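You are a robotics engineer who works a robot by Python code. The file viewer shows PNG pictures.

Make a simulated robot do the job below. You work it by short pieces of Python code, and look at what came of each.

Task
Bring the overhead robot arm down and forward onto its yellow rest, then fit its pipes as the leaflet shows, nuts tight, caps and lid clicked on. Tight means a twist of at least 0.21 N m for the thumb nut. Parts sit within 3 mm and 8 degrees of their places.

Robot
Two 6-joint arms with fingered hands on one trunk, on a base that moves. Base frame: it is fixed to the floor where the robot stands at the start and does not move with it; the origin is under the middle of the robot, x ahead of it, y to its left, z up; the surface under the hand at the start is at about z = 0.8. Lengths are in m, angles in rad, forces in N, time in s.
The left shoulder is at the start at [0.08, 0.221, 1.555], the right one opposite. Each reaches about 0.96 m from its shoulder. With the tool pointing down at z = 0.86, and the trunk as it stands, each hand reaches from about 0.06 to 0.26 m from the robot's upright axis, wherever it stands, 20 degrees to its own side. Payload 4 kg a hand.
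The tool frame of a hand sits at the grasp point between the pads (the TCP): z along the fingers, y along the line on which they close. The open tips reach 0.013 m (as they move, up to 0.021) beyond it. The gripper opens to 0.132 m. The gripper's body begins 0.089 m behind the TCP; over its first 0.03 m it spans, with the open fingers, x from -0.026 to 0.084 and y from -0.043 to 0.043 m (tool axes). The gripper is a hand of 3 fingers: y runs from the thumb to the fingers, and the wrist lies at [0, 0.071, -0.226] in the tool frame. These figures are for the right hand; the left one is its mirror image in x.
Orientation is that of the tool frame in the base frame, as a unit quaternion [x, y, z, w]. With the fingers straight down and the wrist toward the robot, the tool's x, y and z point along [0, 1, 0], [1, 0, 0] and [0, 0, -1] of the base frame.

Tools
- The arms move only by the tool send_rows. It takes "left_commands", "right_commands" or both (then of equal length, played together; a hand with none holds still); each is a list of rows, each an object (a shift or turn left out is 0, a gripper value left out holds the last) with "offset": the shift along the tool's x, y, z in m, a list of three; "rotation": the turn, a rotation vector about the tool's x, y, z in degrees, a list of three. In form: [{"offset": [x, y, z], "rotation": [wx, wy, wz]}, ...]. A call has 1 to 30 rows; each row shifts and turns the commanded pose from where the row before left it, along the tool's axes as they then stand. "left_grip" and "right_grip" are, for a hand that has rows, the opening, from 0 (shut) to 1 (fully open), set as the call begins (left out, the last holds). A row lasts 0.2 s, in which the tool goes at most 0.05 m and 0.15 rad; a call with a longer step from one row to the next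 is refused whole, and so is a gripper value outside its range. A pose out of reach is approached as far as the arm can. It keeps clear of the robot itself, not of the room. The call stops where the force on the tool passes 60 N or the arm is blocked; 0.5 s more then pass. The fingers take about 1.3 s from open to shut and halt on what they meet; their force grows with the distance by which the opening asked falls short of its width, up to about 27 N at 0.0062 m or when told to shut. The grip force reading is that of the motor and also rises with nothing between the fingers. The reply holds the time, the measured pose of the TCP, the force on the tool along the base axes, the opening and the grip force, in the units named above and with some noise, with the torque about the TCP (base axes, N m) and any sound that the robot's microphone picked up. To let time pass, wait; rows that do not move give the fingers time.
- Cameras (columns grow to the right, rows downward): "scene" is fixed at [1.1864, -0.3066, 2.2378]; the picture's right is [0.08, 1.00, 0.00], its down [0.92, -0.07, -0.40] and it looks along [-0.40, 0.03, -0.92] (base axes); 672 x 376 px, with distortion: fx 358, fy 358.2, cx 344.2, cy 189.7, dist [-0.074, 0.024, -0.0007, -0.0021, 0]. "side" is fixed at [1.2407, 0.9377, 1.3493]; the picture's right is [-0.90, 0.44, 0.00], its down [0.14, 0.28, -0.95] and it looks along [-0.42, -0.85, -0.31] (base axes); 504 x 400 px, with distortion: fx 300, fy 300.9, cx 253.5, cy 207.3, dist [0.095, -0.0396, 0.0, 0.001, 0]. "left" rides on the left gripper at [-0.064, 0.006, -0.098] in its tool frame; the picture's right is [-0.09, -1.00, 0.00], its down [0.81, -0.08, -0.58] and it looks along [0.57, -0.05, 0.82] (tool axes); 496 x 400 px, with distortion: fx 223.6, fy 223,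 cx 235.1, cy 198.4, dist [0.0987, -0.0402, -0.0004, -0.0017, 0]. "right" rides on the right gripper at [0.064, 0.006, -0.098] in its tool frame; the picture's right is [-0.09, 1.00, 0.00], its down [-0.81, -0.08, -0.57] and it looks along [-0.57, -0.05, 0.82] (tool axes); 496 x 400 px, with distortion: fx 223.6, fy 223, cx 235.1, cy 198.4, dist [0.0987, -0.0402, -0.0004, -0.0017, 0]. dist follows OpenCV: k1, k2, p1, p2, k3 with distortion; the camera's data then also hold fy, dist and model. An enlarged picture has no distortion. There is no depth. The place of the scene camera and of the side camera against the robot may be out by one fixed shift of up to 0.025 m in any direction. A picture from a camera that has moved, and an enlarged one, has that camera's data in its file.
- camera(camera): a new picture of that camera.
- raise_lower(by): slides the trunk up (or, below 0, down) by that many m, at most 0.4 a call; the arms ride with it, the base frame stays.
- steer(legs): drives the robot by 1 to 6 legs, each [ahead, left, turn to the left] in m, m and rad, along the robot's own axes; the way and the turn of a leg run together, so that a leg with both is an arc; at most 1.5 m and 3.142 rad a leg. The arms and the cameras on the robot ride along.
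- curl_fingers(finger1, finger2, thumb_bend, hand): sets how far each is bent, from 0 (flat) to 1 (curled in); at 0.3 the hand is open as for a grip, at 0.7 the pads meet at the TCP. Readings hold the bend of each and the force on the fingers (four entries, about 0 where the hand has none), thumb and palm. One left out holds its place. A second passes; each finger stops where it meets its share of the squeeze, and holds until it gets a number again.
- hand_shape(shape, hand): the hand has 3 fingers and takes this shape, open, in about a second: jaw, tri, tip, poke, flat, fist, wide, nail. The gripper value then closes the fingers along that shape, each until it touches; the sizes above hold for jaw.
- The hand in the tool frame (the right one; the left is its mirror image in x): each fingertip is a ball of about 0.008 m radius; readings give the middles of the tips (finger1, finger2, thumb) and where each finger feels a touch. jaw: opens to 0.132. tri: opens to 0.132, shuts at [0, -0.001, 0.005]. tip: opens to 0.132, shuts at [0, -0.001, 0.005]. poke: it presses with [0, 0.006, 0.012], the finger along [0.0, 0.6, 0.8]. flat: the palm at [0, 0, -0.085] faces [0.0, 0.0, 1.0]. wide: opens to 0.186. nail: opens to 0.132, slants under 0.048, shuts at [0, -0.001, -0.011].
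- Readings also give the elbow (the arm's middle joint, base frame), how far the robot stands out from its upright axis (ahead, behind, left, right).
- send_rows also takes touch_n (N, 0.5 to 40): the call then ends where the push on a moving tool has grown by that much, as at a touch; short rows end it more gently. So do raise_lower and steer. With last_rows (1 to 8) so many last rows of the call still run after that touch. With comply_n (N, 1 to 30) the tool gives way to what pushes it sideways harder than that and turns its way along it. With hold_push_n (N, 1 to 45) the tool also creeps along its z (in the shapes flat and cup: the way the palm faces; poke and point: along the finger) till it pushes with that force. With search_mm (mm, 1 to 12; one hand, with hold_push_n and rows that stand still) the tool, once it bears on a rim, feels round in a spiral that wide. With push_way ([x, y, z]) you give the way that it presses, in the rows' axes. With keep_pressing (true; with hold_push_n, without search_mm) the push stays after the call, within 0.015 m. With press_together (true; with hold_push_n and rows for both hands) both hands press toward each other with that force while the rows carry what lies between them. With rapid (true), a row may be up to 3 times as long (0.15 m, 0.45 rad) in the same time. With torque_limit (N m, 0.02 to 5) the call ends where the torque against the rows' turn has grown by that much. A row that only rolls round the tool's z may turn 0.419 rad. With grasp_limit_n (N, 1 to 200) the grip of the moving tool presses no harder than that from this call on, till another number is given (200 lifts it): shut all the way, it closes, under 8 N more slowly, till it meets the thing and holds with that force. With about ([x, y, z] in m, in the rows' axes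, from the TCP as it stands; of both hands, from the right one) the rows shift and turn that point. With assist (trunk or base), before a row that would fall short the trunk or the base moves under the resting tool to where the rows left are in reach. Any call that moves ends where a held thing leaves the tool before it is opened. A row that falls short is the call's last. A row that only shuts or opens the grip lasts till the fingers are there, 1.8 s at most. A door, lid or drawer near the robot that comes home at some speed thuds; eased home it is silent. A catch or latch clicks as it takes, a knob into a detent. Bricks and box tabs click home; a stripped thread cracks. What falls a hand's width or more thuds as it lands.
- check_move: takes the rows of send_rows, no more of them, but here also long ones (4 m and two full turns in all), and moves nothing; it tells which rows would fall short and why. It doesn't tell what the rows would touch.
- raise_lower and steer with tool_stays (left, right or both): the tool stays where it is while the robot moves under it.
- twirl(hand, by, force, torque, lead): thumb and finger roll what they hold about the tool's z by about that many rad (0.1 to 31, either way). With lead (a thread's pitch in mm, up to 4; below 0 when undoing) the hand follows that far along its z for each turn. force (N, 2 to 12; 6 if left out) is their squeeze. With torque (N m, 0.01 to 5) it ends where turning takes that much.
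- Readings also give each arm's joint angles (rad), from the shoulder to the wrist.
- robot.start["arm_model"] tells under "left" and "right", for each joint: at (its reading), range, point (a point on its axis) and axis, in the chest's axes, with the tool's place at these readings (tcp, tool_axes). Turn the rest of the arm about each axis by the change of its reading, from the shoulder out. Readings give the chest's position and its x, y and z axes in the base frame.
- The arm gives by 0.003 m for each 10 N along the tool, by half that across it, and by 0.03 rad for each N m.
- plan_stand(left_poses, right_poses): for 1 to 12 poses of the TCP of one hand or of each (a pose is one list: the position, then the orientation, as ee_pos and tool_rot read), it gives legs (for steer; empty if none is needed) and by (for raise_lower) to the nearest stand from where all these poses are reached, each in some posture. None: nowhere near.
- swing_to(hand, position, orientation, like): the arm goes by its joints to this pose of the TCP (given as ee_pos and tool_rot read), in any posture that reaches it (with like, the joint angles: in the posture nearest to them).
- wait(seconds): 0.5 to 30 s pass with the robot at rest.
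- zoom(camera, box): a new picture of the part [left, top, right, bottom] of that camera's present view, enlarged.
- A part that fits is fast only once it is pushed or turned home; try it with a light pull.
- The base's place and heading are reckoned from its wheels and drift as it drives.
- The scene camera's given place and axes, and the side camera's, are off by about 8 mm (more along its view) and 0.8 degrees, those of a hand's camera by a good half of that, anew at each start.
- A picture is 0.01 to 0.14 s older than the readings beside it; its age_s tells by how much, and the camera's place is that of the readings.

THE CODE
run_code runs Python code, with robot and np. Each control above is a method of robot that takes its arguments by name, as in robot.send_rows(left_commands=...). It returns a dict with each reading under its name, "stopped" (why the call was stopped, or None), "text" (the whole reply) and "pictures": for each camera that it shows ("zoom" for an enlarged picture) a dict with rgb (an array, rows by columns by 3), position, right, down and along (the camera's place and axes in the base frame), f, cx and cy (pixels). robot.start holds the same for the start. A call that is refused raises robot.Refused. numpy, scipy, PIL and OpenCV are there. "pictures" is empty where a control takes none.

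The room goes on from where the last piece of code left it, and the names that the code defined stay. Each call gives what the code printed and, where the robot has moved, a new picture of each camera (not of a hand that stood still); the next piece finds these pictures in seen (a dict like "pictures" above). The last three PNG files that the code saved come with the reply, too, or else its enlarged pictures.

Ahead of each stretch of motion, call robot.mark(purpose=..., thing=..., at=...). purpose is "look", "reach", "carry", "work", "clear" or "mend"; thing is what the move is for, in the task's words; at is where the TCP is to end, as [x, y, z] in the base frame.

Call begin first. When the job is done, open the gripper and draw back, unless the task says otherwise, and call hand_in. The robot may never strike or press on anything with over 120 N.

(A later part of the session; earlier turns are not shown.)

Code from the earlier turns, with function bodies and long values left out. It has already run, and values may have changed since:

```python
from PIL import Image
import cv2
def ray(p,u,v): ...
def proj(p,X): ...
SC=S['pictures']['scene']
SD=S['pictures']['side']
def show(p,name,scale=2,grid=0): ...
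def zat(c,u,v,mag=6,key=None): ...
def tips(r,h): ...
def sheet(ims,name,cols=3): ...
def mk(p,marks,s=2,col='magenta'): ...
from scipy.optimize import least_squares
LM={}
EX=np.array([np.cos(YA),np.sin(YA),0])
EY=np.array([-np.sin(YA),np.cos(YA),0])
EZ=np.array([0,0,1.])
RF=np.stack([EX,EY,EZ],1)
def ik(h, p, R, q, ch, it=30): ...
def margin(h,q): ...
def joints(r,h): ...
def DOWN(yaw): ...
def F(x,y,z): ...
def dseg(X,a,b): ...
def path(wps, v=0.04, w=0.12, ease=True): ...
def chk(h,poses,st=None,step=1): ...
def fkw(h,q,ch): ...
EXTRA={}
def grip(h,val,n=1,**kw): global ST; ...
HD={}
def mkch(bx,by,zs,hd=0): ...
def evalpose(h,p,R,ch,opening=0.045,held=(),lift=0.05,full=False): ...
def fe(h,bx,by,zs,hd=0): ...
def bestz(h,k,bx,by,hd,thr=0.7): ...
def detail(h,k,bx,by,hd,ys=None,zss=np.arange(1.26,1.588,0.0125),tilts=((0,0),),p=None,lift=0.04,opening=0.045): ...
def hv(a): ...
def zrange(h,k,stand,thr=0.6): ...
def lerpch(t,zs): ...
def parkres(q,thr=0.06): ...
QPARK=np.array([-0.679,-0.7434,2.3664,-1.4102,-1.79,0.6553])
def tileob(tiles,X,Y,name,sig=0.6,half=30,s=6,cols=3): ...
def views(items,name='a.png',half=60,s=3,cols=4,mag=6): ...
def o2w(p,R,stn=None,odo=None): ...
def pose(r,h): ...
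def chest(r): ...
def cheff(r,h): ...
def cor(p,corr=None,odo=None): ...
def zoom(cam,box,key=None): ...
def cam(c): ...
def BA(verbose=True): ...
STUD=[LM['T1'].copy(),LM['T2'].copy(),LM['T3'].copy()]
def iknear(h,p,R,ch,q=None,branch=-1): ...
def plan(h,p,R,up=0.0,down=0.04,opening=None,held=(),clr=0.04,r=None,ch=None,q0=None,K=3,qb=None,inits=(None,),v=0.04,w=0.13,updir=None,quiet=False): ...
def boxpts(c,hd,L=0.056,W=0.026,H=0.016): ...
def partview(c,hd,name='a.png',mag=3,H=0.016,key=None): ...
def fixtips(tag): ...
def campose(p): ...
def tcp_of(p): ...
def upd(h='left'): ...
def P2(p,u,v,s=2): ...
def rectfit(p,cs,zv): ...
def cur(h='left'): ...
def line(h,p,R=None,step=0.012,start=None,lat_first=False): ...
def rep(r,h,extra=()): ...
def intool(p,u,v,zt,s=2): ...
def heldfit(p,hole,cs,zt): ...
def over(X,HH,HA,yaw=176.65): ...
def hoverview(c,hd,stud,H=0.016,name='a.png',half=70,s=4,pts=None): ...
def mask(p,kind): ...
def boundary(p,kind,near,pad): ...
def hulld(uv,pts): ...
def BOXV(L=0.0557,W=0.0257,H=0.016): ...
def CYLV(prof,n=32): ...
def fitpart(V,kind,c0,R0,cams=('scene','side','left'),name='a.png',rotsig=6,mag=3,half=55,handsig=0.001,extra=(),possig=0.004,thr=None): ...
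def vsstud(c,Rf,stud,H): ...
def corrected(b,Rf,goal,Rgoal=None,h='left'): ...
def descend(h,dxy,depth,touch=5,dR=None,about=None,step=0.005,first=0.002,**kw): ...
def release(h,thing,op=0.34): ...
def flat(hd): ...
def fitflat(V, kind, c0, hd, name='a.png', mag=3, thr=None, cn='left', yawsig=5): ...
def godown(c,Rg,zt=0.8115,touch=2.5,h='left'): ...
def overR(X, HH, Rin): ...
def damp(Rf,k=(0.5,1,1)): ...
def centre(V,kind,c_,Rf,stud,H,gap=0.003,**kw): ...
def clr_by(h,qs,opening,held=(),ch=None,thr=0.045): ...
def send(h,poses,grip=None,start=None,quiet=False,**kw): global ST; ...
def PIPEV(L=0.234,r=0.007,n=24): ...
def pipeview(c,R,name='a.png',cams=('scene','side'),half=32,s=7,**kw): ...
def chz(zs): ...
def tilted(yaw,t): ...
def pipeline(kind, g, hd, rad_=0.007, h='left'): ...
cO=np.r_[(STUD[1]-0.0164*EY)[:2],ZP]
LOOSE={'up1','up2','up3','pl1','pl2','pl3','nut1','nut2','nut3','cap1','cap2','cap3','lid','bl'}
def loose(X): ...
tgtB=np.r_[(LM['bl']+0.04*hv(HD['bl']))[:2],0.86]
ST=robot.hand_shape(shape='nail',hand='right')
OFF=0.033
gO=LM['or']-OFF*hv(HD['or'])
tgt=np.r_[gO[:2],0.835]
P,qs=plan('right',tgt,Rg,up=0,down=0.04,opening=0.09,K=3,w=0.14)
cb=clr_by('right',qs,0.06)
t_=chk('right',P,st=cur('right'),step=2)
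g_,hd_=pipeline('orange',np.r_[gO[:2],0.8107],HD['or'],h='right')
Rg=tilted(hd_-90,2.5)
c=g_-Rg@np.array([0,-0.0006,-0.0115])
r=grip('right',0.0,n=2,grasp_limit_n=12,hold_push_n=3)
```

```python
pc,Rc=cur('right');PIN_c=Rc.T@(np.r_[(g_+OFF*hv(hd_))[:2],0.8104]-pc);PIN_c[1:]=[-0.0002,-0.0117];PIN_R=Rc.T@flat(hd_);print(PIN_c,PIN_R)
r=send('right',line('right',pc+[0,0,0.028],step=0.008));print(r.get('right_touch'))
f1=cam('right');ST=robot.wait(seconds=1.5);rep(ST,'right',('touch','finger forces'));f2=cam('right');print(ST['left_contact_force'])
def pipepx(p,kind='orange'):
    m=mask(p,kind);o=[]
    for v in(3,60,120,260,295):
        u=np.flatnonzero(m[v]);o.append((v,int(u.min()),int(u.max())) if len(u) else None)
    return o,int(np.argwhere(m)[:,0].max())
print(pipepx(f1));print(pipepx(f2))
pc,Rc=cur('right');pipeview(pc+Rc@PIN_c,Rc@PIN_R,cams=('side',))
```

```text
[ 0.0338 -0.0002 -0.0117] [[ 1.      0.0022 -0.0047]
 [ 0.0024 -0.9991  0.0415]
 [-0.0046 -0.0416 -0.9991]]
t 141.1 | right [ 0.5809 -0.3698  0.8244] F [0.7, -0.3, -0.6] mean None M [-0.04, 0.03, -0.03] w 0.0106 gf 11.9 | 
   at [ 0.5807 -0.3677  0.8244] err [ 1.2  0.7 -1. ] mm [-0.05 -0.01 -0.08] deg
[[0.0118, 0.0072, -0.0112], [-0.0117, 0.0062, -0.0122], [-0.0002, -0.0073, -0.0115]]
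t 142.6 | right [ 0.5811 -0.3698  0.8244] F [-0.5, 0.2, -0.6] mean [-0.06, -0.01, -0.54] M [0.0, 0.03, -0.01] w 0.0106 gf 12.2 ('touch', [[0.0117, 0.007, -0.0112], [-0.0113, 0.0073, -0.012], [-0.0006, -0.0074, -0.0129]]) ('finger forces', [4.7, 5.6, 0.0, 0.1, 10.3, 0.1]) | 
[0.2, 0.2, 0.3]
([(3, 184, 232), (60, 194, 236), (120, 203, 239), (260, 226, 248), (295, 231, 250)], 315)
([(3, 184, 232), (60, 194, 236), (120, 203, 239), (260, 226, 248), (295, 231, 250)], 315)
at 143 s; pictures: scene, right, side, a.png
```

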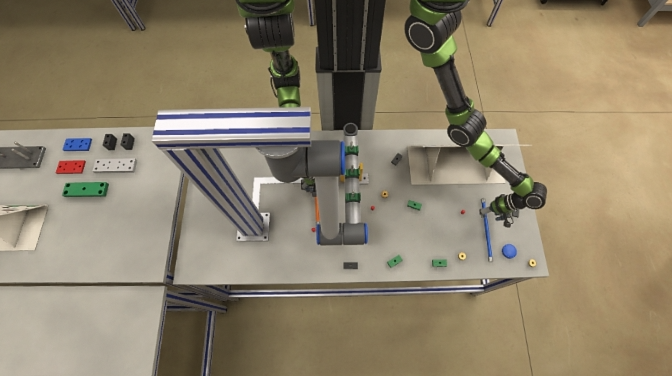

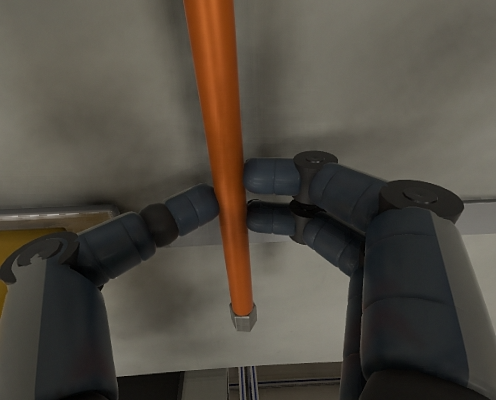

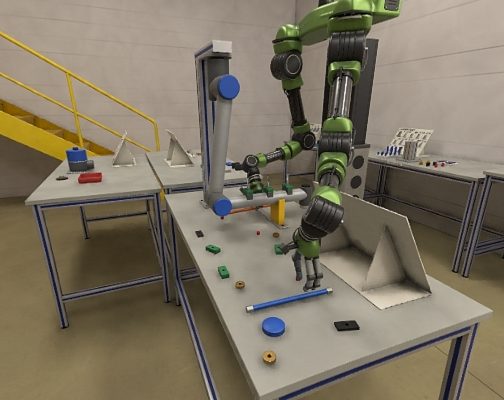

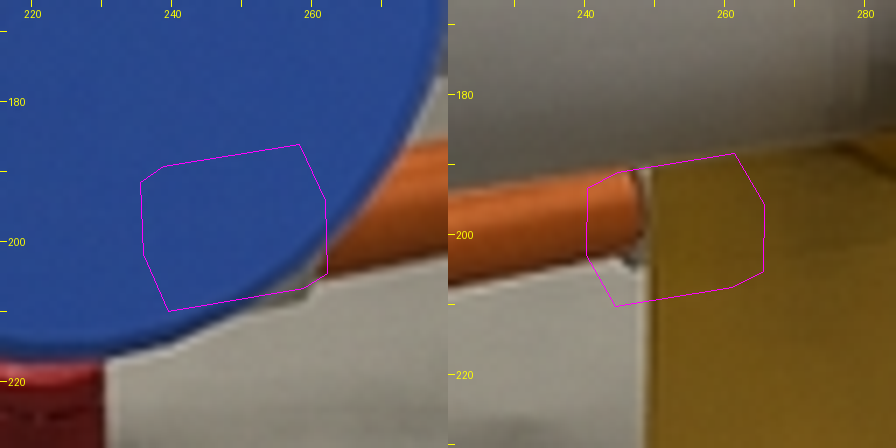

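```python
PIN_c[0]=0.0328
HELDP=[(tuple(PIN_c+PIN_R[:,0]*t),0.01) for t in np.linspace(-0.127,0.127,15)]
Rp=flat(-3.35)@PIN_R.T;tp=cO+[0,0,0.016]-0.002*EY-0.001*EX-Rp@PIN_c
pc,Rc=cur('right');tF=RF.T@tp;pF=RF.T@pc
P=path([(pc,Rc),(F(tF[0]+0.004,pF[1]+0.004,0.89),Rp),(F(tF[0],pF[1]+0.025,0.965),Rp),(F(tF[0],tF[1]-0.04,tF[2]+0.008),Rp),(tp,Rp)],v=0.022,w=0.06)
ch=cheff(ST,'right');q=joints(ST,'right');qs=[]
for a_ in P:q=ik('right',*a_,q,ch)[0];qs.append(q)
cb=clr_by('right',qs,0.013,HELDP);print(len(P),cb,np.array([margin('right',q_) for q_ in qs]).min(0))
t_=chk('right',P,st=(pc,Rc));print(t_)
if 'every row' in t_:
    robot.mark(purpose='carry',thing='orange pipe',at=[float(tp[0]),float(tp[1]),0.973])
    r=send('right',P);rep(r,'right',('touch','finger forces'));print(pipepx(cam('right')))
    pc,Rc=cur('right');c_=pc+Rc@PIN_c;Rf=Rc@PIN_R
    def hexpts(c,R,L=0.27,l=0.017,rr=0.009): return np.array([c+R@[sx*x_,rr*np.sin(a),rr*np.cos(a)] for sx in(1,-1) for x_ in(L/2,L/2-l) for a in np.arange(6)*np.pi/3])
    pipeview(c_,Rf);print(RF.T@(c_-cO))
```

```text
14 {'table': (0.019, 0, 'finger'), 'ovfore': (0.015, 13, 'finger'), 'ovwr': (0.043, 13, 'held'), 'stud': (0.004, 13, 'held'), 'stack': (0.003, 13, 'finger'), 'loose': (0.025, 0, 'held'), 'column': (0.035, 0, 'elbow')} [1.1303 0.5674 0.1899 2.1958 0.4529 0.6478]
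every row is in reach
t 145.8 | right [ 0.5538 -0.2394  0.9902] F [0.1, 0.4, -0.3] mean None M [0.03, 0.04, -0.02] w 0.0107 gf 12.0 | 
   at [ 0.5533 -0.2376  0.9893] err [-1.8  0.5 -0.2] mm [-0.12 -0.15 -0.12] deg
t 145.8 | right [ 0.5538 -0.2394  0.9902] F [0.1, 0.4, -0.3] mean None M [0.03, 0.04, -0.02] w 0.0107 gf 12.0 ('touch', [[0.0119, 0.0068, -0.0117], [-0.0103, 0.0059, -0.0125], [0.0006, -0.0065, -0.0125]]) ('finger forces', [5.0, 5.8, 0.1, 0.0, 10.8, 0.0]) | 
([(3, 184, 231), (60, 193, 234), (120, 202, 240), (260, 225, 248), (295, 229, 250)], 317)
[-0.0029 -0.0016  0.0159]
at 146 s; pictures: scene, right, side, a.png
```

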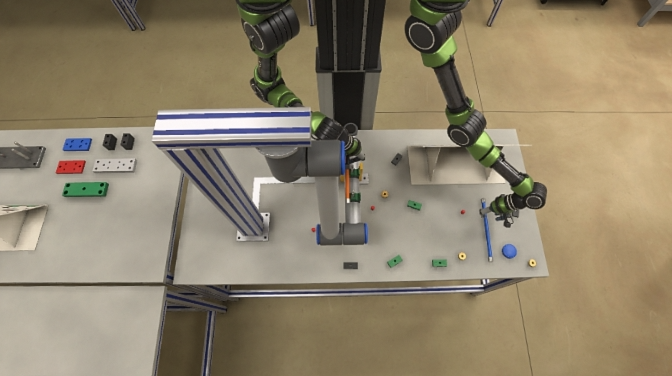

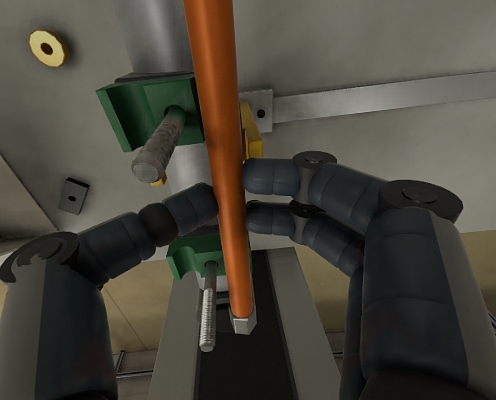

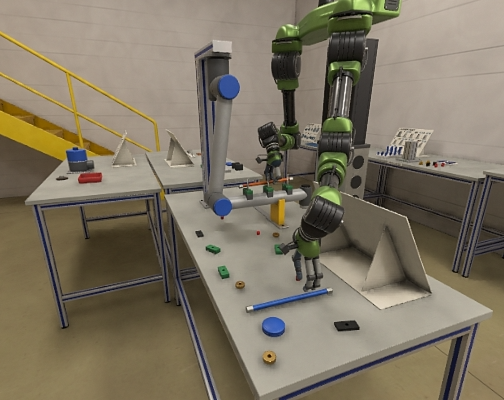

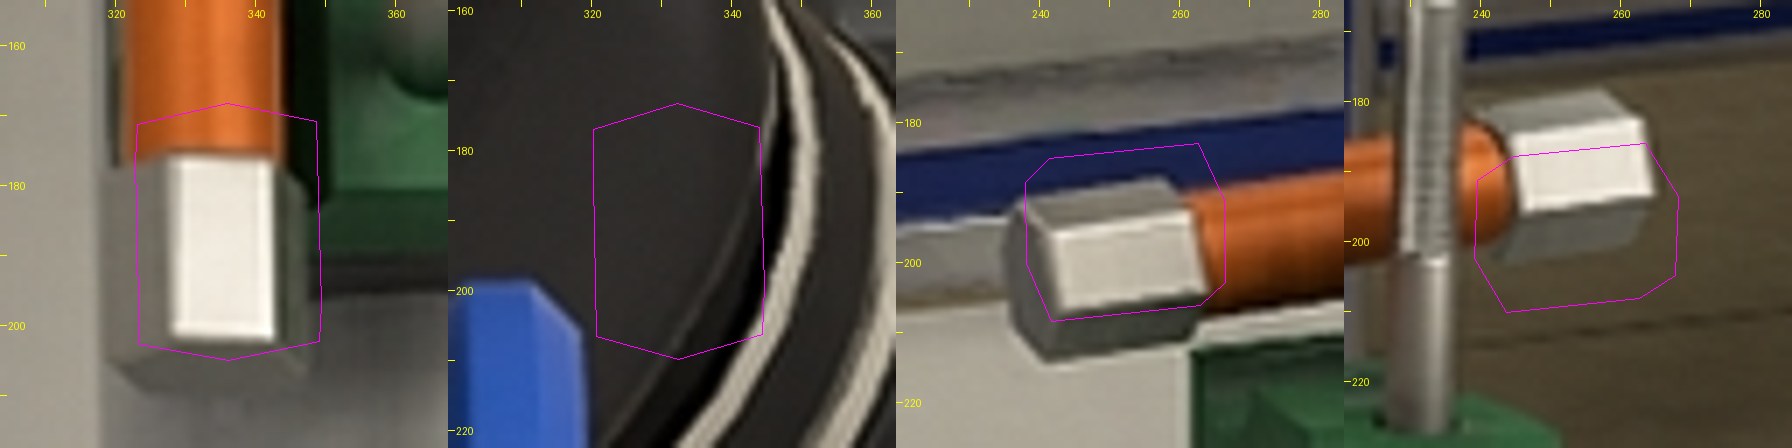

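```python
def pipefit(kind,c0,d0,h,cams=('scene','side')):
    rays=[];ends=[]
    for cn in list(cams)+[h]:
        hand=cn in('left','right')
        p=cor(cam(cn)) if hand else cor(zat(cn,*proj(cor({'scene':SC,'side':SD}[cn]),c0)[0],6))
        if hand:p=cor(zoom(cn,[110,0,370,340]))
        m=mask(p,kind).astype(np.float32);n=0
        for t in np.linspace(-0.112,0.112,57):
            X=c0+t*d0
            if (X-p['position'])@p['along']<0.05:continue
            uv=proj(p,[X,X+0.002*d0]);e=uv[1]-uv[0];e/=np.linalg.norm(e);nn=np.array([-e[1],e[0]]);rp=0.00675*p['f']/((X-p['position'])@p['along'])
            s_=np.arange(-3*rp,3*rp,0.25);q=uv[0]+s_[:,None]*nn
            if q.min()<1 or q[:,0].max()>m.shape[1]-2 or q[:,1].max()>m.shape[0]-2:continue
            v=cv2.remap(m,q[None,:,0].astype(np.float32),q[None,:,1].astype(np.float32),cv2.INTER_LINEAR)[0]>0.5;i=np.flatnonzero(v)
            if len(i)<8 or abs((s_[i[-1]]-s_[i[0]])/(2*rp)-1.02)>0.13 or len(i)<0.8*(i[-1]-i[0]):continue
            rays.append((*ray(p,*(uv[0]+nn*(s_[i[0]]+s_[i[-1]])/2)),0.6 if hand else 1,cn,t));n+=1
        print(cn,n,end='; ')
    u_=np.cross(EZ,d0);u_/=np.linalg.norm(u_);w_=np.cross(d0,u_)
    def ln(x): d=d0+x[2]*u_+x[3]*w_;return c0+x[0]*u_+x[1]*w_,d/np.linalg.norm(d)
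    def f(x):
        c,d=ln(x);o=[]
        for a_,b_,wt,cn,_ in rays:
            n=np.cross(d,b_);o.append(wt*((c-a_)@n/np.linalg.norm(n)+(x[4] if cn==h else 0))/0.0004)
        return np.r_[o,x[:2]/0.01,x[2:4]/0.1,x[4]/0.0003]
    s=least_squares(f,np.zeros(5),loss='soft_l1');c,d=ln(s.x);print('rms',np.sqrt(np.mean(s.fun**2)).round(2),'hand off',round(s.x[4]*1000,1))
    return c,d
def Rfrom(d): y=np.cross(EZ,d);y/=np.linalg.norm(y);return np.stack([d,y,np.cross(d,y)],1)
c1,d1=pipefit('orange',c_+0.0012*EX,Rf[:,0],'right');print(RF.T@(c1-cO)*1000,np.degrees(RF.T@d1));pipeview(c1,Rfrom(d1))
```

```text
scene 28; side 34; right 33; rms 0.59 hand off 0.9
[-1.6725 -2.0164 17.3133] [57.2388 -0.8255 -2.4171]
at 146 s; pictures: a.png
```

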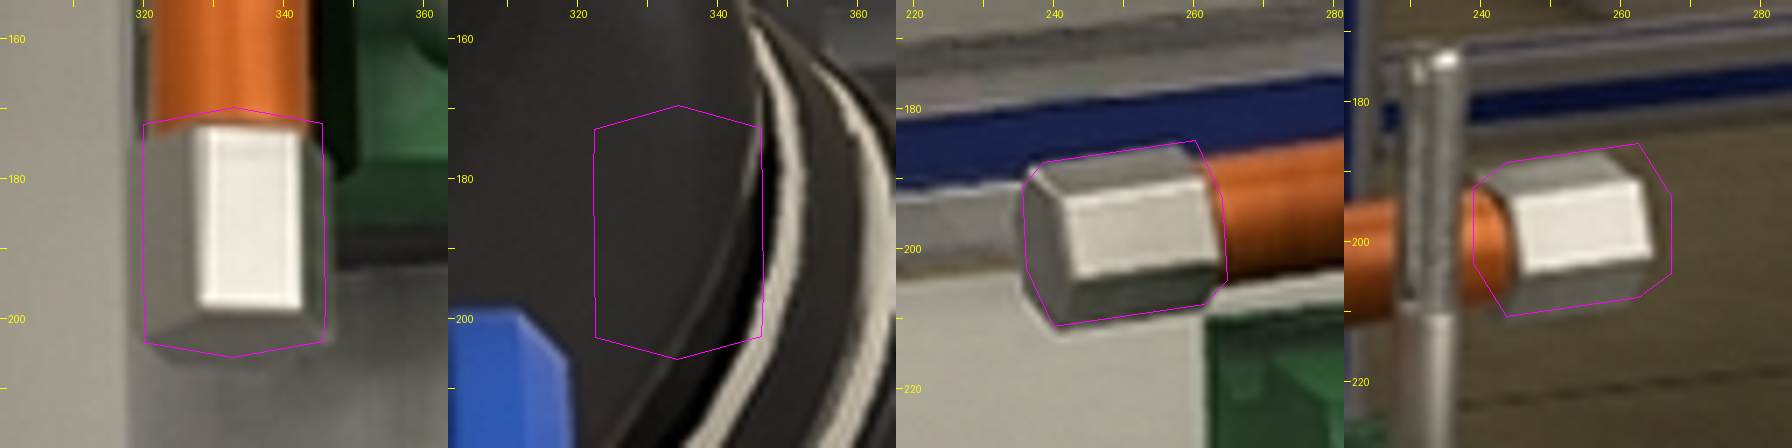

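```python
c1=c1+0.0008*d1
tp,Rp=corrected(c1,Rfrom(d1),cO+[0,0,0.010]-0.0004*EX,Rfrom(EX),h='right')
P=line('right',tp,Rp,step=0.003)+[(tp-[0,0,0.0025*i],Rp) for i in range(1,6)]
r=send('right',P,touch_n=2);rep(r,'right',('touch','finger forces'))
c1,d1=pipefit('orange',cO,EX,'right');print(RF.T@(c1-cO)*1000,np.degrees(RF.T@d1));pipeview(c1,Rfrom(d1),L=0.2688)
```

```text
t 148.1 | right [ 0.5561 -0.2368  0.9712] F [0.6, -0.5, -0.6] mean None M [0.02, 0.04, 0.0] w 0.0108 gf 12.2 | stopped in row 8 (right hand): the force on the tool changed by as much as was asked; the commanded pose now lies on the row's line, as far along as the tool got
   at [ 0.5561 -0.2368  0.9716] err [ 1.6 -0.7  3.5] mm [-0.1  -0.11  0.23] deg
t 148.1 | right [ 0.5561 -0.2368  0.9712] F [0.6, -0.5, -0.6] mean None M [0.02, 0.04, 0.0] w 0.0108 gf 12.2 ('touch', [[0.0129, 0.0061, -0.0122], [-0.0107, 0.0063, -0.0114], [-0.0006, -0.0066, -0.0117]]) ('finger forces', [5.3, 6.0, 0.1, 0.0, 11.2, 0.1]) | stopped in row 8 (right hand): the force on the tool changed by as much as was asked; the commanded pose now lies on the row's line, as far along as the tool got
scene 29; side 17; right 33; rms 0.46 hand off 0.6
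[0.     0.0197 0.3117] [57.2955 -0.0596 -0.1834]
at 148 s; pictures: scene, right, side, a.png
```

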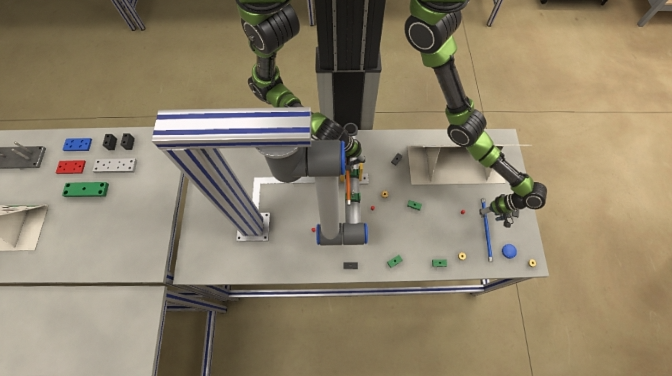

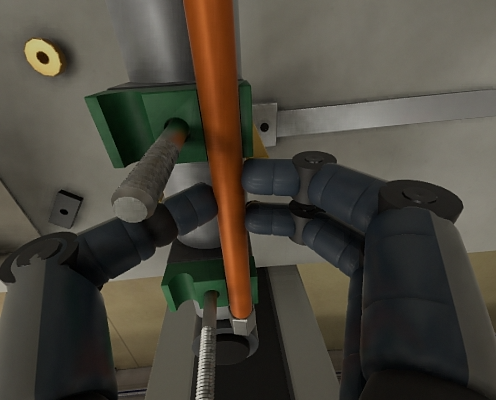

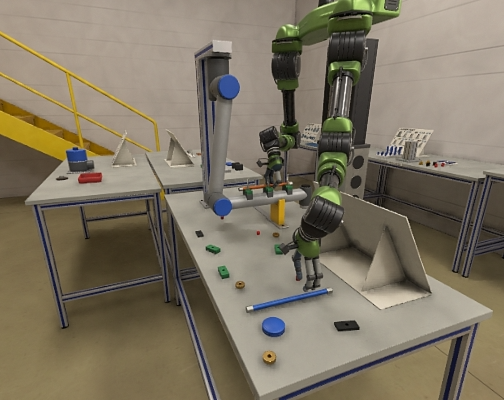

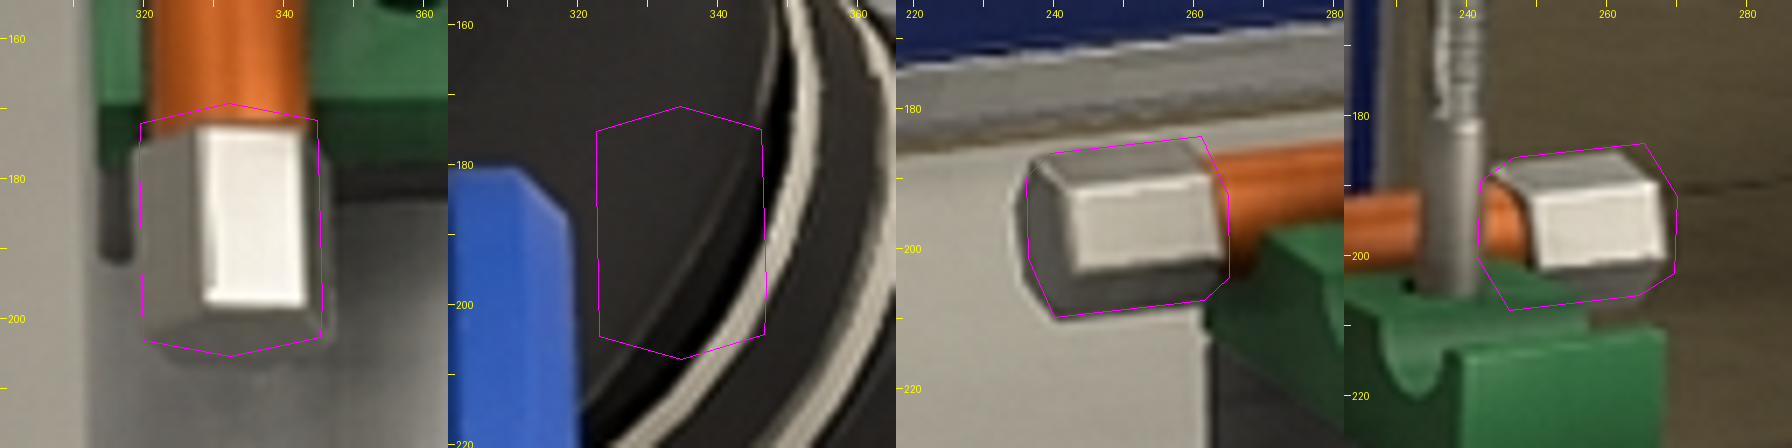

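```python
r=release('right','orange pipe',0.2)
PIPES=[cO.copy()]
EXTRA['pipes']=lambda X:np.min([dseg(X,c-0.128*EX,c+0.128*EX)-0.0085 for c in PIPES],0)
ch=cheff(ST,'right');pk=fkw('right',QPARK,ch)
P,qs=plan('right',pk[0],pk[1],up=0.06,down=0,opening=0.026,qb=QPARK,clr=0.05,w=0.14)
cb=clr_by('right',qs,0.026);print(cb);print(np.array([p[0] for p in P[::2]]))
robot.mark(purpose='clear',thing='orange pipe',at=pk[0].round(3).tolist())
if min(v[0] for k_,v in cb.items() if k_ not in('pipes','stack','stud','ovfore'))>0.025: r=send('right',P)
c1,d1=pipefit('orange',cO,EX,'right');print(RF.T@(c1-cO)*1000,np.degrees(RF.T@d1));pipeview(c1,Rfrom(d1),L=0.2688)
```

```text
t 149.4 | right [ 0.5558 -0.2369  0.9709] F [0.3, -0.5, -0.1] mean [-0.16, -0.14, 0.04] M [0.03, 0.03, 0.05] w 0.0263 gf 0.1 ('finger forces', [0.0, 0.0, 0.0, 0.1, 0.0, 0.0]) ('fingertips', [[0.0116, 0.0202, -0.0102], [-0.012, 0.0211, -0.0108], [-0.0012, -0.0225, -0.0122]]) | 
rows 21 len 0.453 free (0.021, 0, 'finger', 'stud') all (0.003, 0, 'finger', 'pipes') margin [1.08 0.41 0.11 1.45 0.13 0.61] |j6|min 1.4 qend [-0.68 -0.74  2.37 -1.41 -1.79  0.66] zmax 1.205
{'ovfore': (0.018, 0, 'finger'), 'stud': (0.021, 0, 'finger'), 'stack': (0.006, 0, 'finger'), 'pipes': (0.003, 0, 'finger')}
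[[ 0.5559 -0.2369  0.9927]
 [ 0.5537 -0.2625  1.0319]
 [ 0.557  -0.3168  1.0352]
 [ 0.5785 -0.3734  1.0284]
 [ 0.6097 -0.4217  1.0183]
 [ 0.633  -0.4584  1.0234]
 [ 0.6444 -0.4856  1.0493]
 [ 0.6415 -0.5118  1.0996]
 [ 0.6352 -0.534   1.1483]
 [ 0.6327 -0.5448  1.1838]
 [ 0.6309 -0.5468  1.2045]]
Traceback (most recent call last):
  File "code83", line 9, in <module>
    if min(v[0] for k_,v in cb.items() if k_ not in('pipes','stack','stud','ovfore'))>0.025: r=send('right',P)
       ~~~^^^^^^^^^^^^^^^^^^^^^^^^^^^^^^^^^^^^^^^^^^^^^^^^^^^^^^^^^^^^^^^^^^^^^^^^^^^
ValueError: min() iterable argument is empty
at 149 s; pictures: scene, right, side
```

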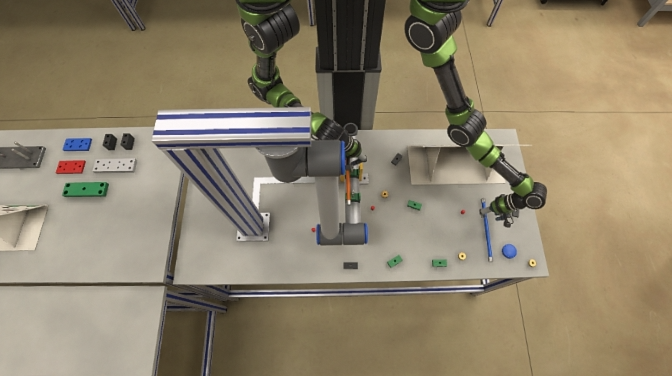

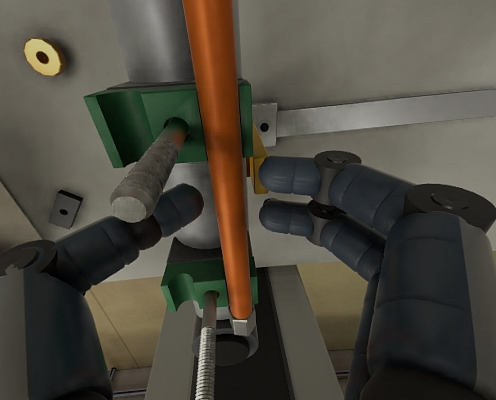

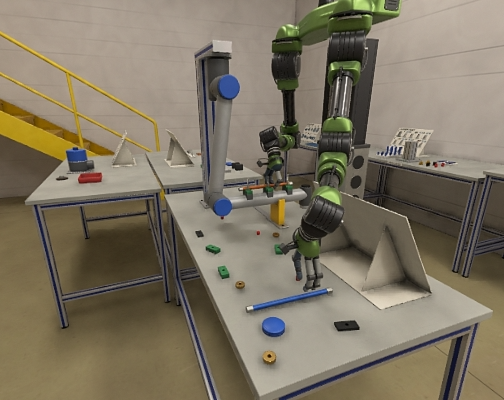

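```python
C=cor(cam('right'));ims=[]
for i in(0,1):
    pts=np.array([STUD[i]-[0,0,0.005*k] for k in range(8)]);p=zat('right',*proj(C,pts[3])[0],4.5 if i==0 else 3);ims.append(mk(p,proj(cor(p),pts)))
sheet(ims,'b.png',2)
r=send('right',P)
c1,d1=pipefit('orange',cO,EX,'right');print(RF.T@(c1-cO)*1000,np.degrees(RF.T@d1));pipeview(c1,Rfrom(d1),L=0.2688)
```

```text
t 154.1 | right [ 0.6302 -0.5499  1.2035] F [-0.4, 0.4, -0.6] mean None M [-0.01, -0.02, 0.02] w 0.0263 gf 0.0 | 
   at [ 0.6323 -0.5484  1.2035] err [ 1.5 -1.6 -1.1] mm [ 0.03  0.39 -0.27] deg
scene 57; side 29; right 0; rms 0.44 hand off 0.0
[-0.     -0.1919  0.2461] [57.2952  0.2132 -0.1368]
at 154 s; pictures: scene, right, side, b.png, a.png
```

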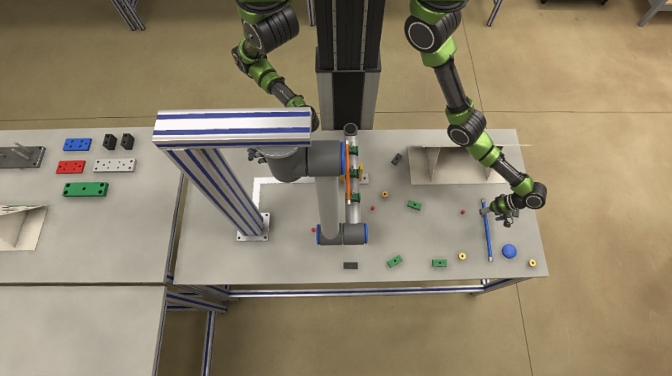

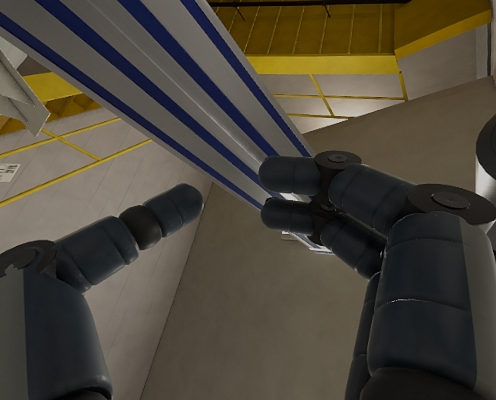

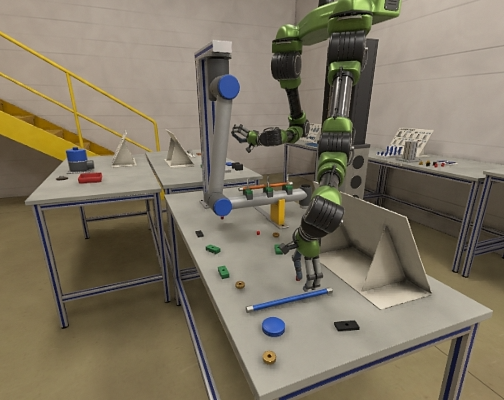

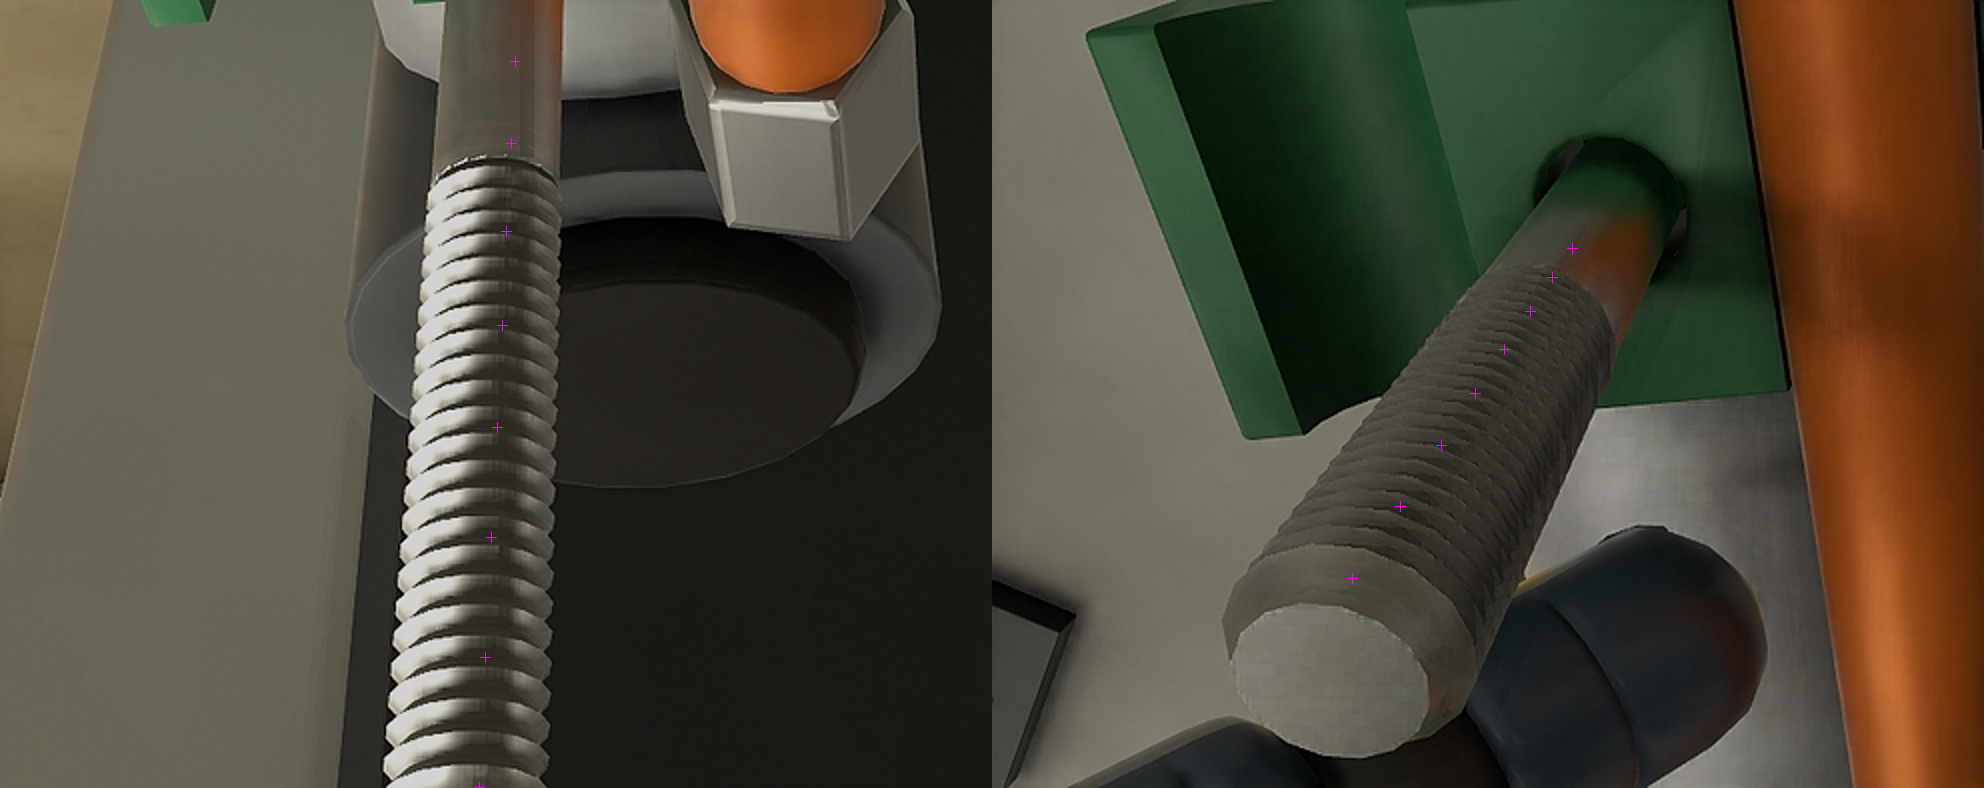

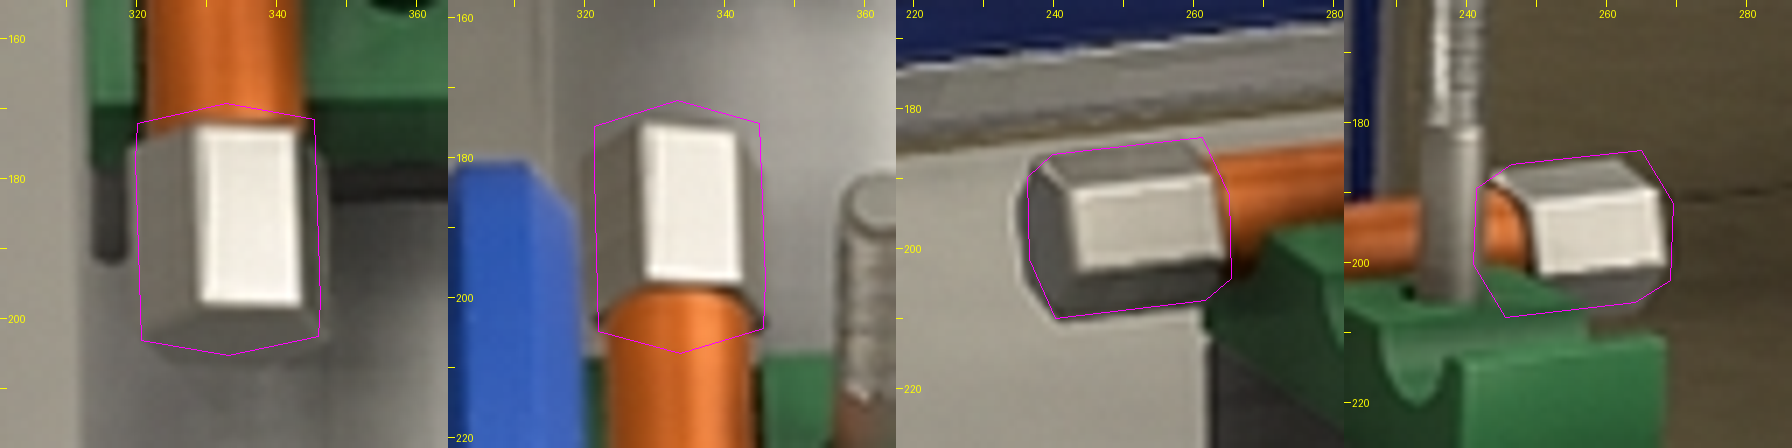

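```python
OFF=0.045;gB=LM['bl']+OFF*hv(HD['bl'])
g_,hd_=pipeline('blue',gB,HD['bl'])
print(evalpose('left',np.r_[g_[:2],0.813],DOWN(hd_-90),chz(1.495) if False else (cheff(ST,'left')[0]-[0,0,0.012],cheff(ST,'left')[1]),lift=0.02,full=True))
robot.mark(purpose='reach',thing='blue pipe',at=[float(g_[0]),float(g_[1]),0.815])
ST=robot.raise_lower(by=-0.012)
Rg=DOWN(hd_-90);c=g_-Rg@np.array([0,-0.0003,0.005])
p0,R0=cur();P=line('left',np.r_[c[:2],0.8195],Rg,step=0.005,start=(p0,R0),lat_first=True)+[(np.r_[c[:2],0.8195-0.002*i],Rg) for i in range(1,5)]
r=send('left',P,start=(p0,R0),touch_n=3,grip=0.2)
assert abs(cur()[0][2]-0.8148)<0.003
r=grip('left',0.0,n=2,grasp_limit_n=13,hold_push_n=3);print(r.get('left_touch'));print(cur()[0])
```

```text
pipe: lateral -0.6 mm, heading 0.29 dia 0.0129 42
(np.float64(0.6014982158748895), array([ 0.8849,  0.6033,  0.5709,  0.4001, -1.7504,  0.5984]), (0.012, 0, 'finger', 'loose'), np.float64(0.15901848344072111), np.float64(0.36087954750452633))
t 157.7 | left [0.7674 0.3336 0.8154] F [0.3, -0.2, 1.1] mean None M [0.0, 0.01, 0.0] w 0.0257 gf 0.0 | stopped in row 10 (left hand): the force on the tool changed by as much as was asked; the commanded pose now lies on the row's line, as far along as the tool got
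   at [0.7672 0.3326 0.8147] err [-0.4  0.4  3.2] mm [ 0.02 -0.09 -0.03] deg
t 159.1 | left [0.7675 0.3336 0.8151] F [-0.1, -0.2, 2.4] mean [-0.11, -0.24, 3.08] M [0.0, -0.04, -0.02] w 0.0101 gf 13.0 ('finger forces', [7.1, 5.0, 0.0, 0.0, 11.5, 0.1]) ('fingertips', [[-0.0119, 0.012, 0.0051], [0.0117, 0.0128, 0.0053], [0.0002, -0.0127, 0.0039]]) | 
[[-0.0102, 0.0075, 0.0064], [0.0122, 0.0066, 0.0057], [0.0004, -0.0068, 0.005]]
[0.7673 0.3327 0.8145]
at 159 s; pictures: scene, right, left, side, 484_zoom.png
```

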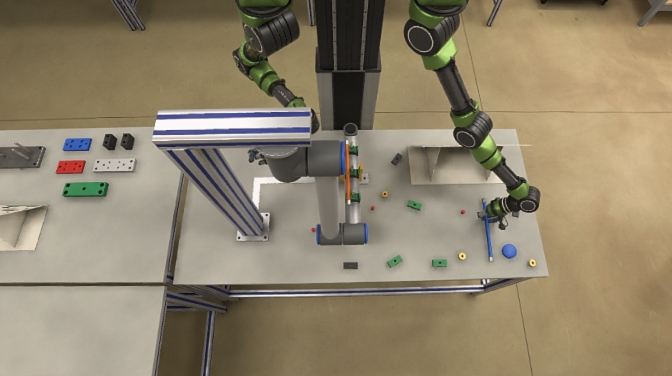

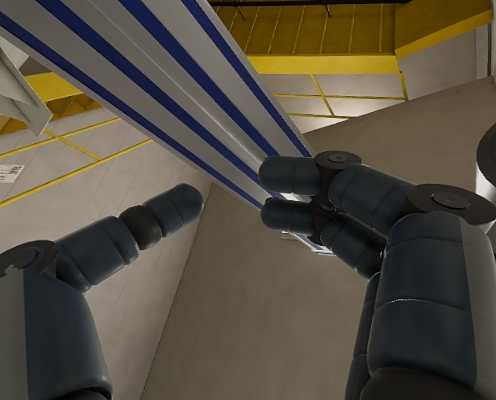

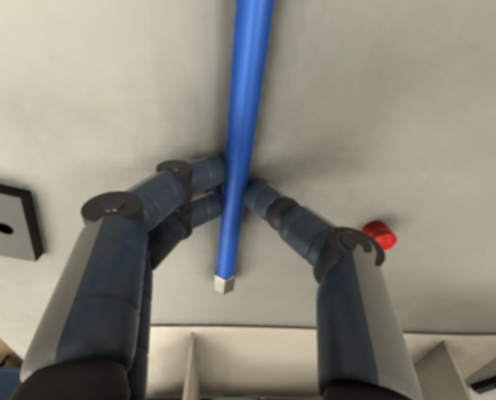

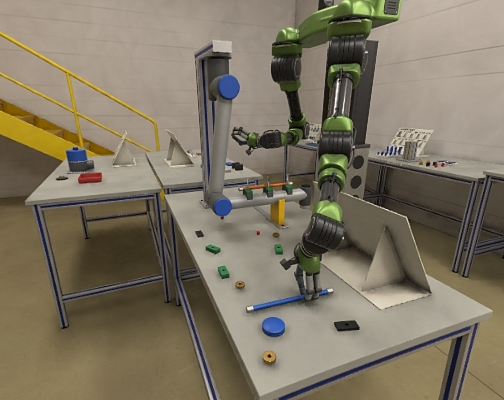

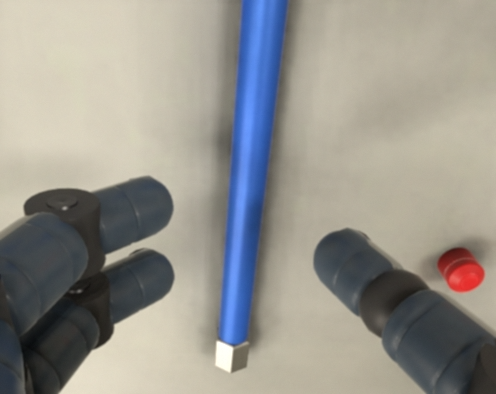

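```python
pc,Rc=cur();PIN_c=Rc.T@(np.r_[(g_-OFF*hv(hd_))[:2],0.8085]-pc);PIN_R=Rc.T@flat(hd_);print(PIN_c,PIN_R);LOOSE.discard('bl')
def pipepx(kind,h):
    p=zoom(h,[190,120,290,300]);m=mask(p,kind).astype(float);o=[]
    for v in(10,80,250,300):
        w=m[v-4:v+5].mean(0);o.append((round((w*np.arange(len(w))).sum()/max(w.sum(),1),1),round(w.sum(),1)))
    return np.array(o).ravel().tolist(),round(float(np.sort(np.argwhere(m>0)[:,0])[-60:].mean()),1)
print(pipepx('blue','left'))
robot.mark(purpose='carry',thing='blue pipe',at=[0.546,-0.202,0.99])
r=send('left',line('left',pc+[0,0,0.024],step=0.008));print(r.get('left_touch'));print(pipepx('blue','left'))
ST=robot.wait(seconds=1.5);rep(ST,'left',('touch','finger forces','fingertips'));print(pipepx('blue','left'))
pc,Rc=cur();c1,d1=pipefit('blue',pc+Rc@PIN_c,Rc@PIN_R[:,0],'left');print(Rc.T@(c1-pc),Rc.T@d1);pipeview(c1,Rfrom(d1),L=0.2688)
```

```text
[-0.0454 -0.0007  0.0061] [[ 1.     -0.0003 -0.0019]
 [-0.0003 -1.      0.0013]
 [-0.0019 -0.0013 -1.    ]]
([251.1, 61.2, 240.8, 60.4, 224.3, 42.9, 218.9, 39.7], 344.9)
t 160.3 | left [0.7675 0.3327 0.8378] F [0.5, -0.8, -0.7] mean None M [0.03, 0.0, 0.02] w 0.0097 gf 13.3 | 
   at [0.7678 0.3336 0.8381] err [ 0.5  0.9 -0.4] mm [-0.06  0.19 -0.12] deg
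[[-0.0117, 0.0073, 0.0062], [0.012, 0.0064, 0.0059], [-0.0003, -0.0062, 0.0059]]
([250.8, 60.0, 242.9, 55.4, 223.6, 43.2, 218.1, 40.1], 352.2)
t 161.8 | left [0.7674 0.3327 0.8377] F [0.0, 0.3, -0.7] mean [0.0, -0.06, -0.22] M [-0.01, 0.03, -0.01] w 0.0097 gf 12.7 ('touch', [[-0.01, 0.0076, 0.0056], [0.0115, 0.0066, 0.0058], [0.0001, -0.006, 0.0053]]) ('finger forces', [5.7, 5.7, 0.0, 0.1, 11.1, 0.1]) ('fingertips', [[-0.0118, 0.0128, 0.0051], [0.0117, 0.0128, 0.0053], [0.0002, -0.0127, 0.0039]]) | 
([250.9, 59.9, 242.8, 55.3, 223.6, 43.2, 218.1, 40.1], 352.2)
scene 43; side 39; left 27; rms 0.51 hand off -0.8
[-0.0454 -0.0007  0.0073] [ 0.999   0.0121 -0.0437]
at 162 s; pictures: scene, left, side, a.png
```

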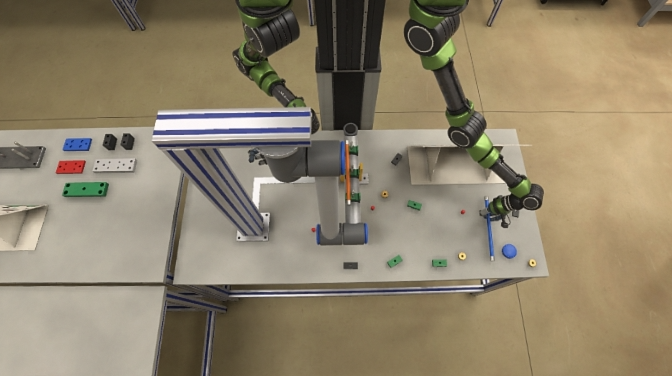

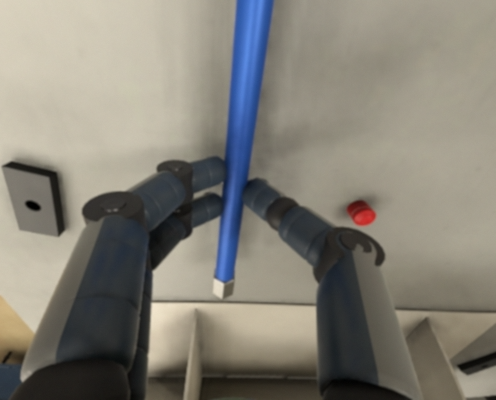

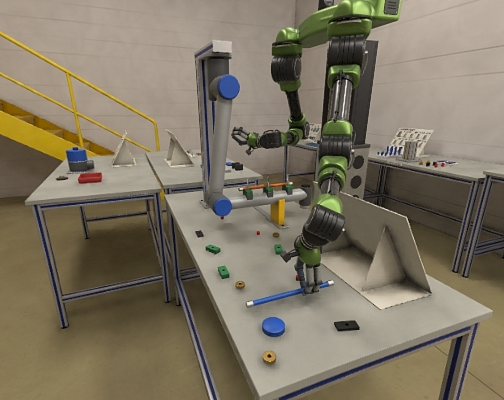

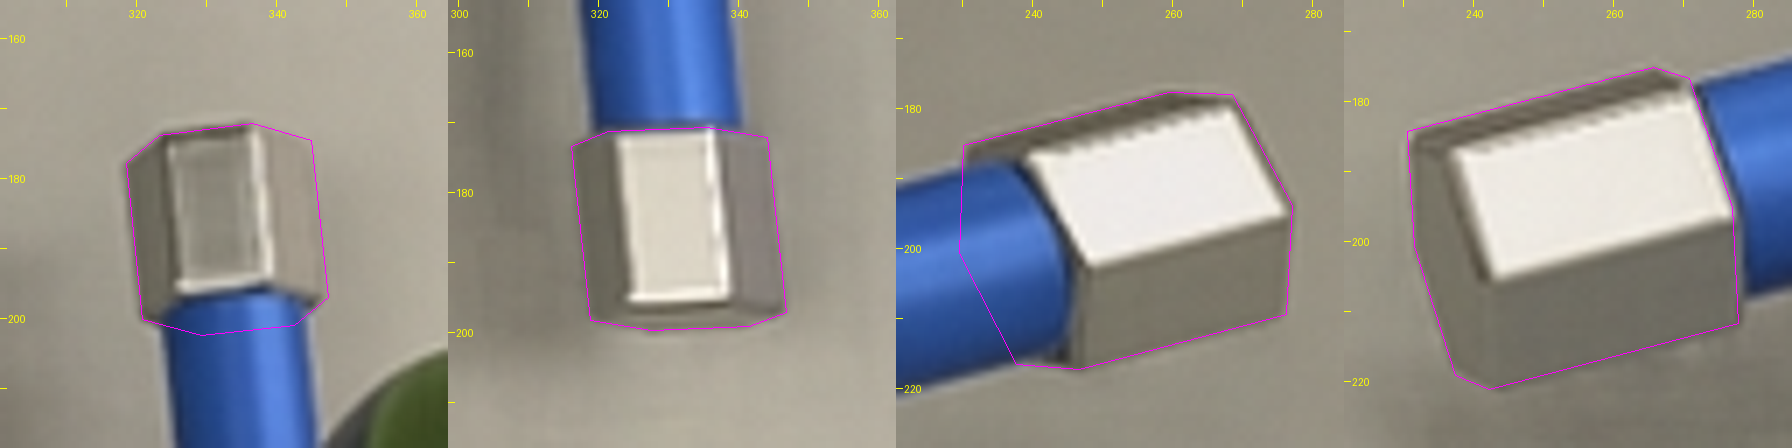

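```python
show(cam('scene'),'a.png',2);show(cam('side'),'b.png',2);show(cam('left'),'c.png',1)
print(ST['text'])
p0,R0=cur('left');print(p0,R0)
print('pipe in tool',R0.T@(c1-p0),R0.T@d1)
print(pipepx('blue','left'))
```

```text
time: 161.8
left_ee_pos: [0.7626, 0.338, 0.8377]
left_tool_rot: [0.052, 0.999, 0.0, 0.0]
left_contact_force: [0.0, 0.3, -0.7]
left_mean force: [0.0, -0.06, -0.22]
left_moment: [-0.01, 0.03, -0.01]
left_width: 0.0097
left_grasp_force: 12.7
left_shape: jaw
left_bend: [0.67, 0.67, 0.67]
left_finger forces: [5.7, 5.7, 0.0, 0.1, 11.1, 0.1]
left_fingertips: [[-0.0118, 0.0128, 0.0051], [0.0117, 0.0128, 0.0053], [0.0002, -0.0127, 0.0039]]
left_touch: [[-0.01, 0.0076, 0.0056], [0.0115, 0.0066, 0.0058], [0.0001, -0.006, 0.0053]]
left_joint angles: [0.888, 0.534, 0.0, 0.768, 0.414, -1.869, 0.646]
left_elbow: [0.5493, 0.1736, 1.1927]
right_ee_pos: [0.624, -0.5438, 1.1915]
right_tool_rot: [0.359, 0.489, 0.009, 0.795]
right_contact_force: [-0.2, 0.2, 1.0]
right_mean force: [-0.02, 0.04, -0.24]
right_moment: [0.05, -0.03, 0.01]
right_width: 0.0263
right_grasp_force: 0.0
right_shape: nail
right_bend: [0.68, 0.67, 0.48]
right_finger forces: [0.0, 0.0, 0.1, 0.0, 0.0, 0.0]
right_fingertips: [[0.0116, 0.0202, -0.0102], [-0.0118, 0.0207, -0.0103], [-0.0012, -0.0225, -0.0122]]
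right_joint angles: [-0.679, -0.745, 0.0, 2.365, -1.407, -1.796, 0.66]
right_elbow: [0.1917, -0.5617, 1.194]
trunk travel left (down, up): [-0.748, 0.092]
robot x, y, heading: [0.3078, -0.2112, -0.057]
stands out: [0.51, 0.29, 0.71, 0.44]
chest position: [0.3094, -0.2073, 1.4947]
chest axes: [[0.9983, -0.0588, -0.0011], [0.0588, 0.9983, -0.0008], [0.0012, 0.0008, 1.0]]
[0.7677 0.3335 0.838 ] [[-0.9947  0.1032 -0.0017]
 [ 0.1032  0.9947 -0.0004]
 [ 0.0016 -0.0006 -1.    ]]
pipe in tool [-0.0454 -0.0007  0.0073] [ 0.999   0.0121 -0.0437]
([250.9, 59.9, 242.8, 55.4, 223.6, 43.2, 218.1, 40.2], 352.2)
at 162 s; pictures: a.png, b.png, c.png
```

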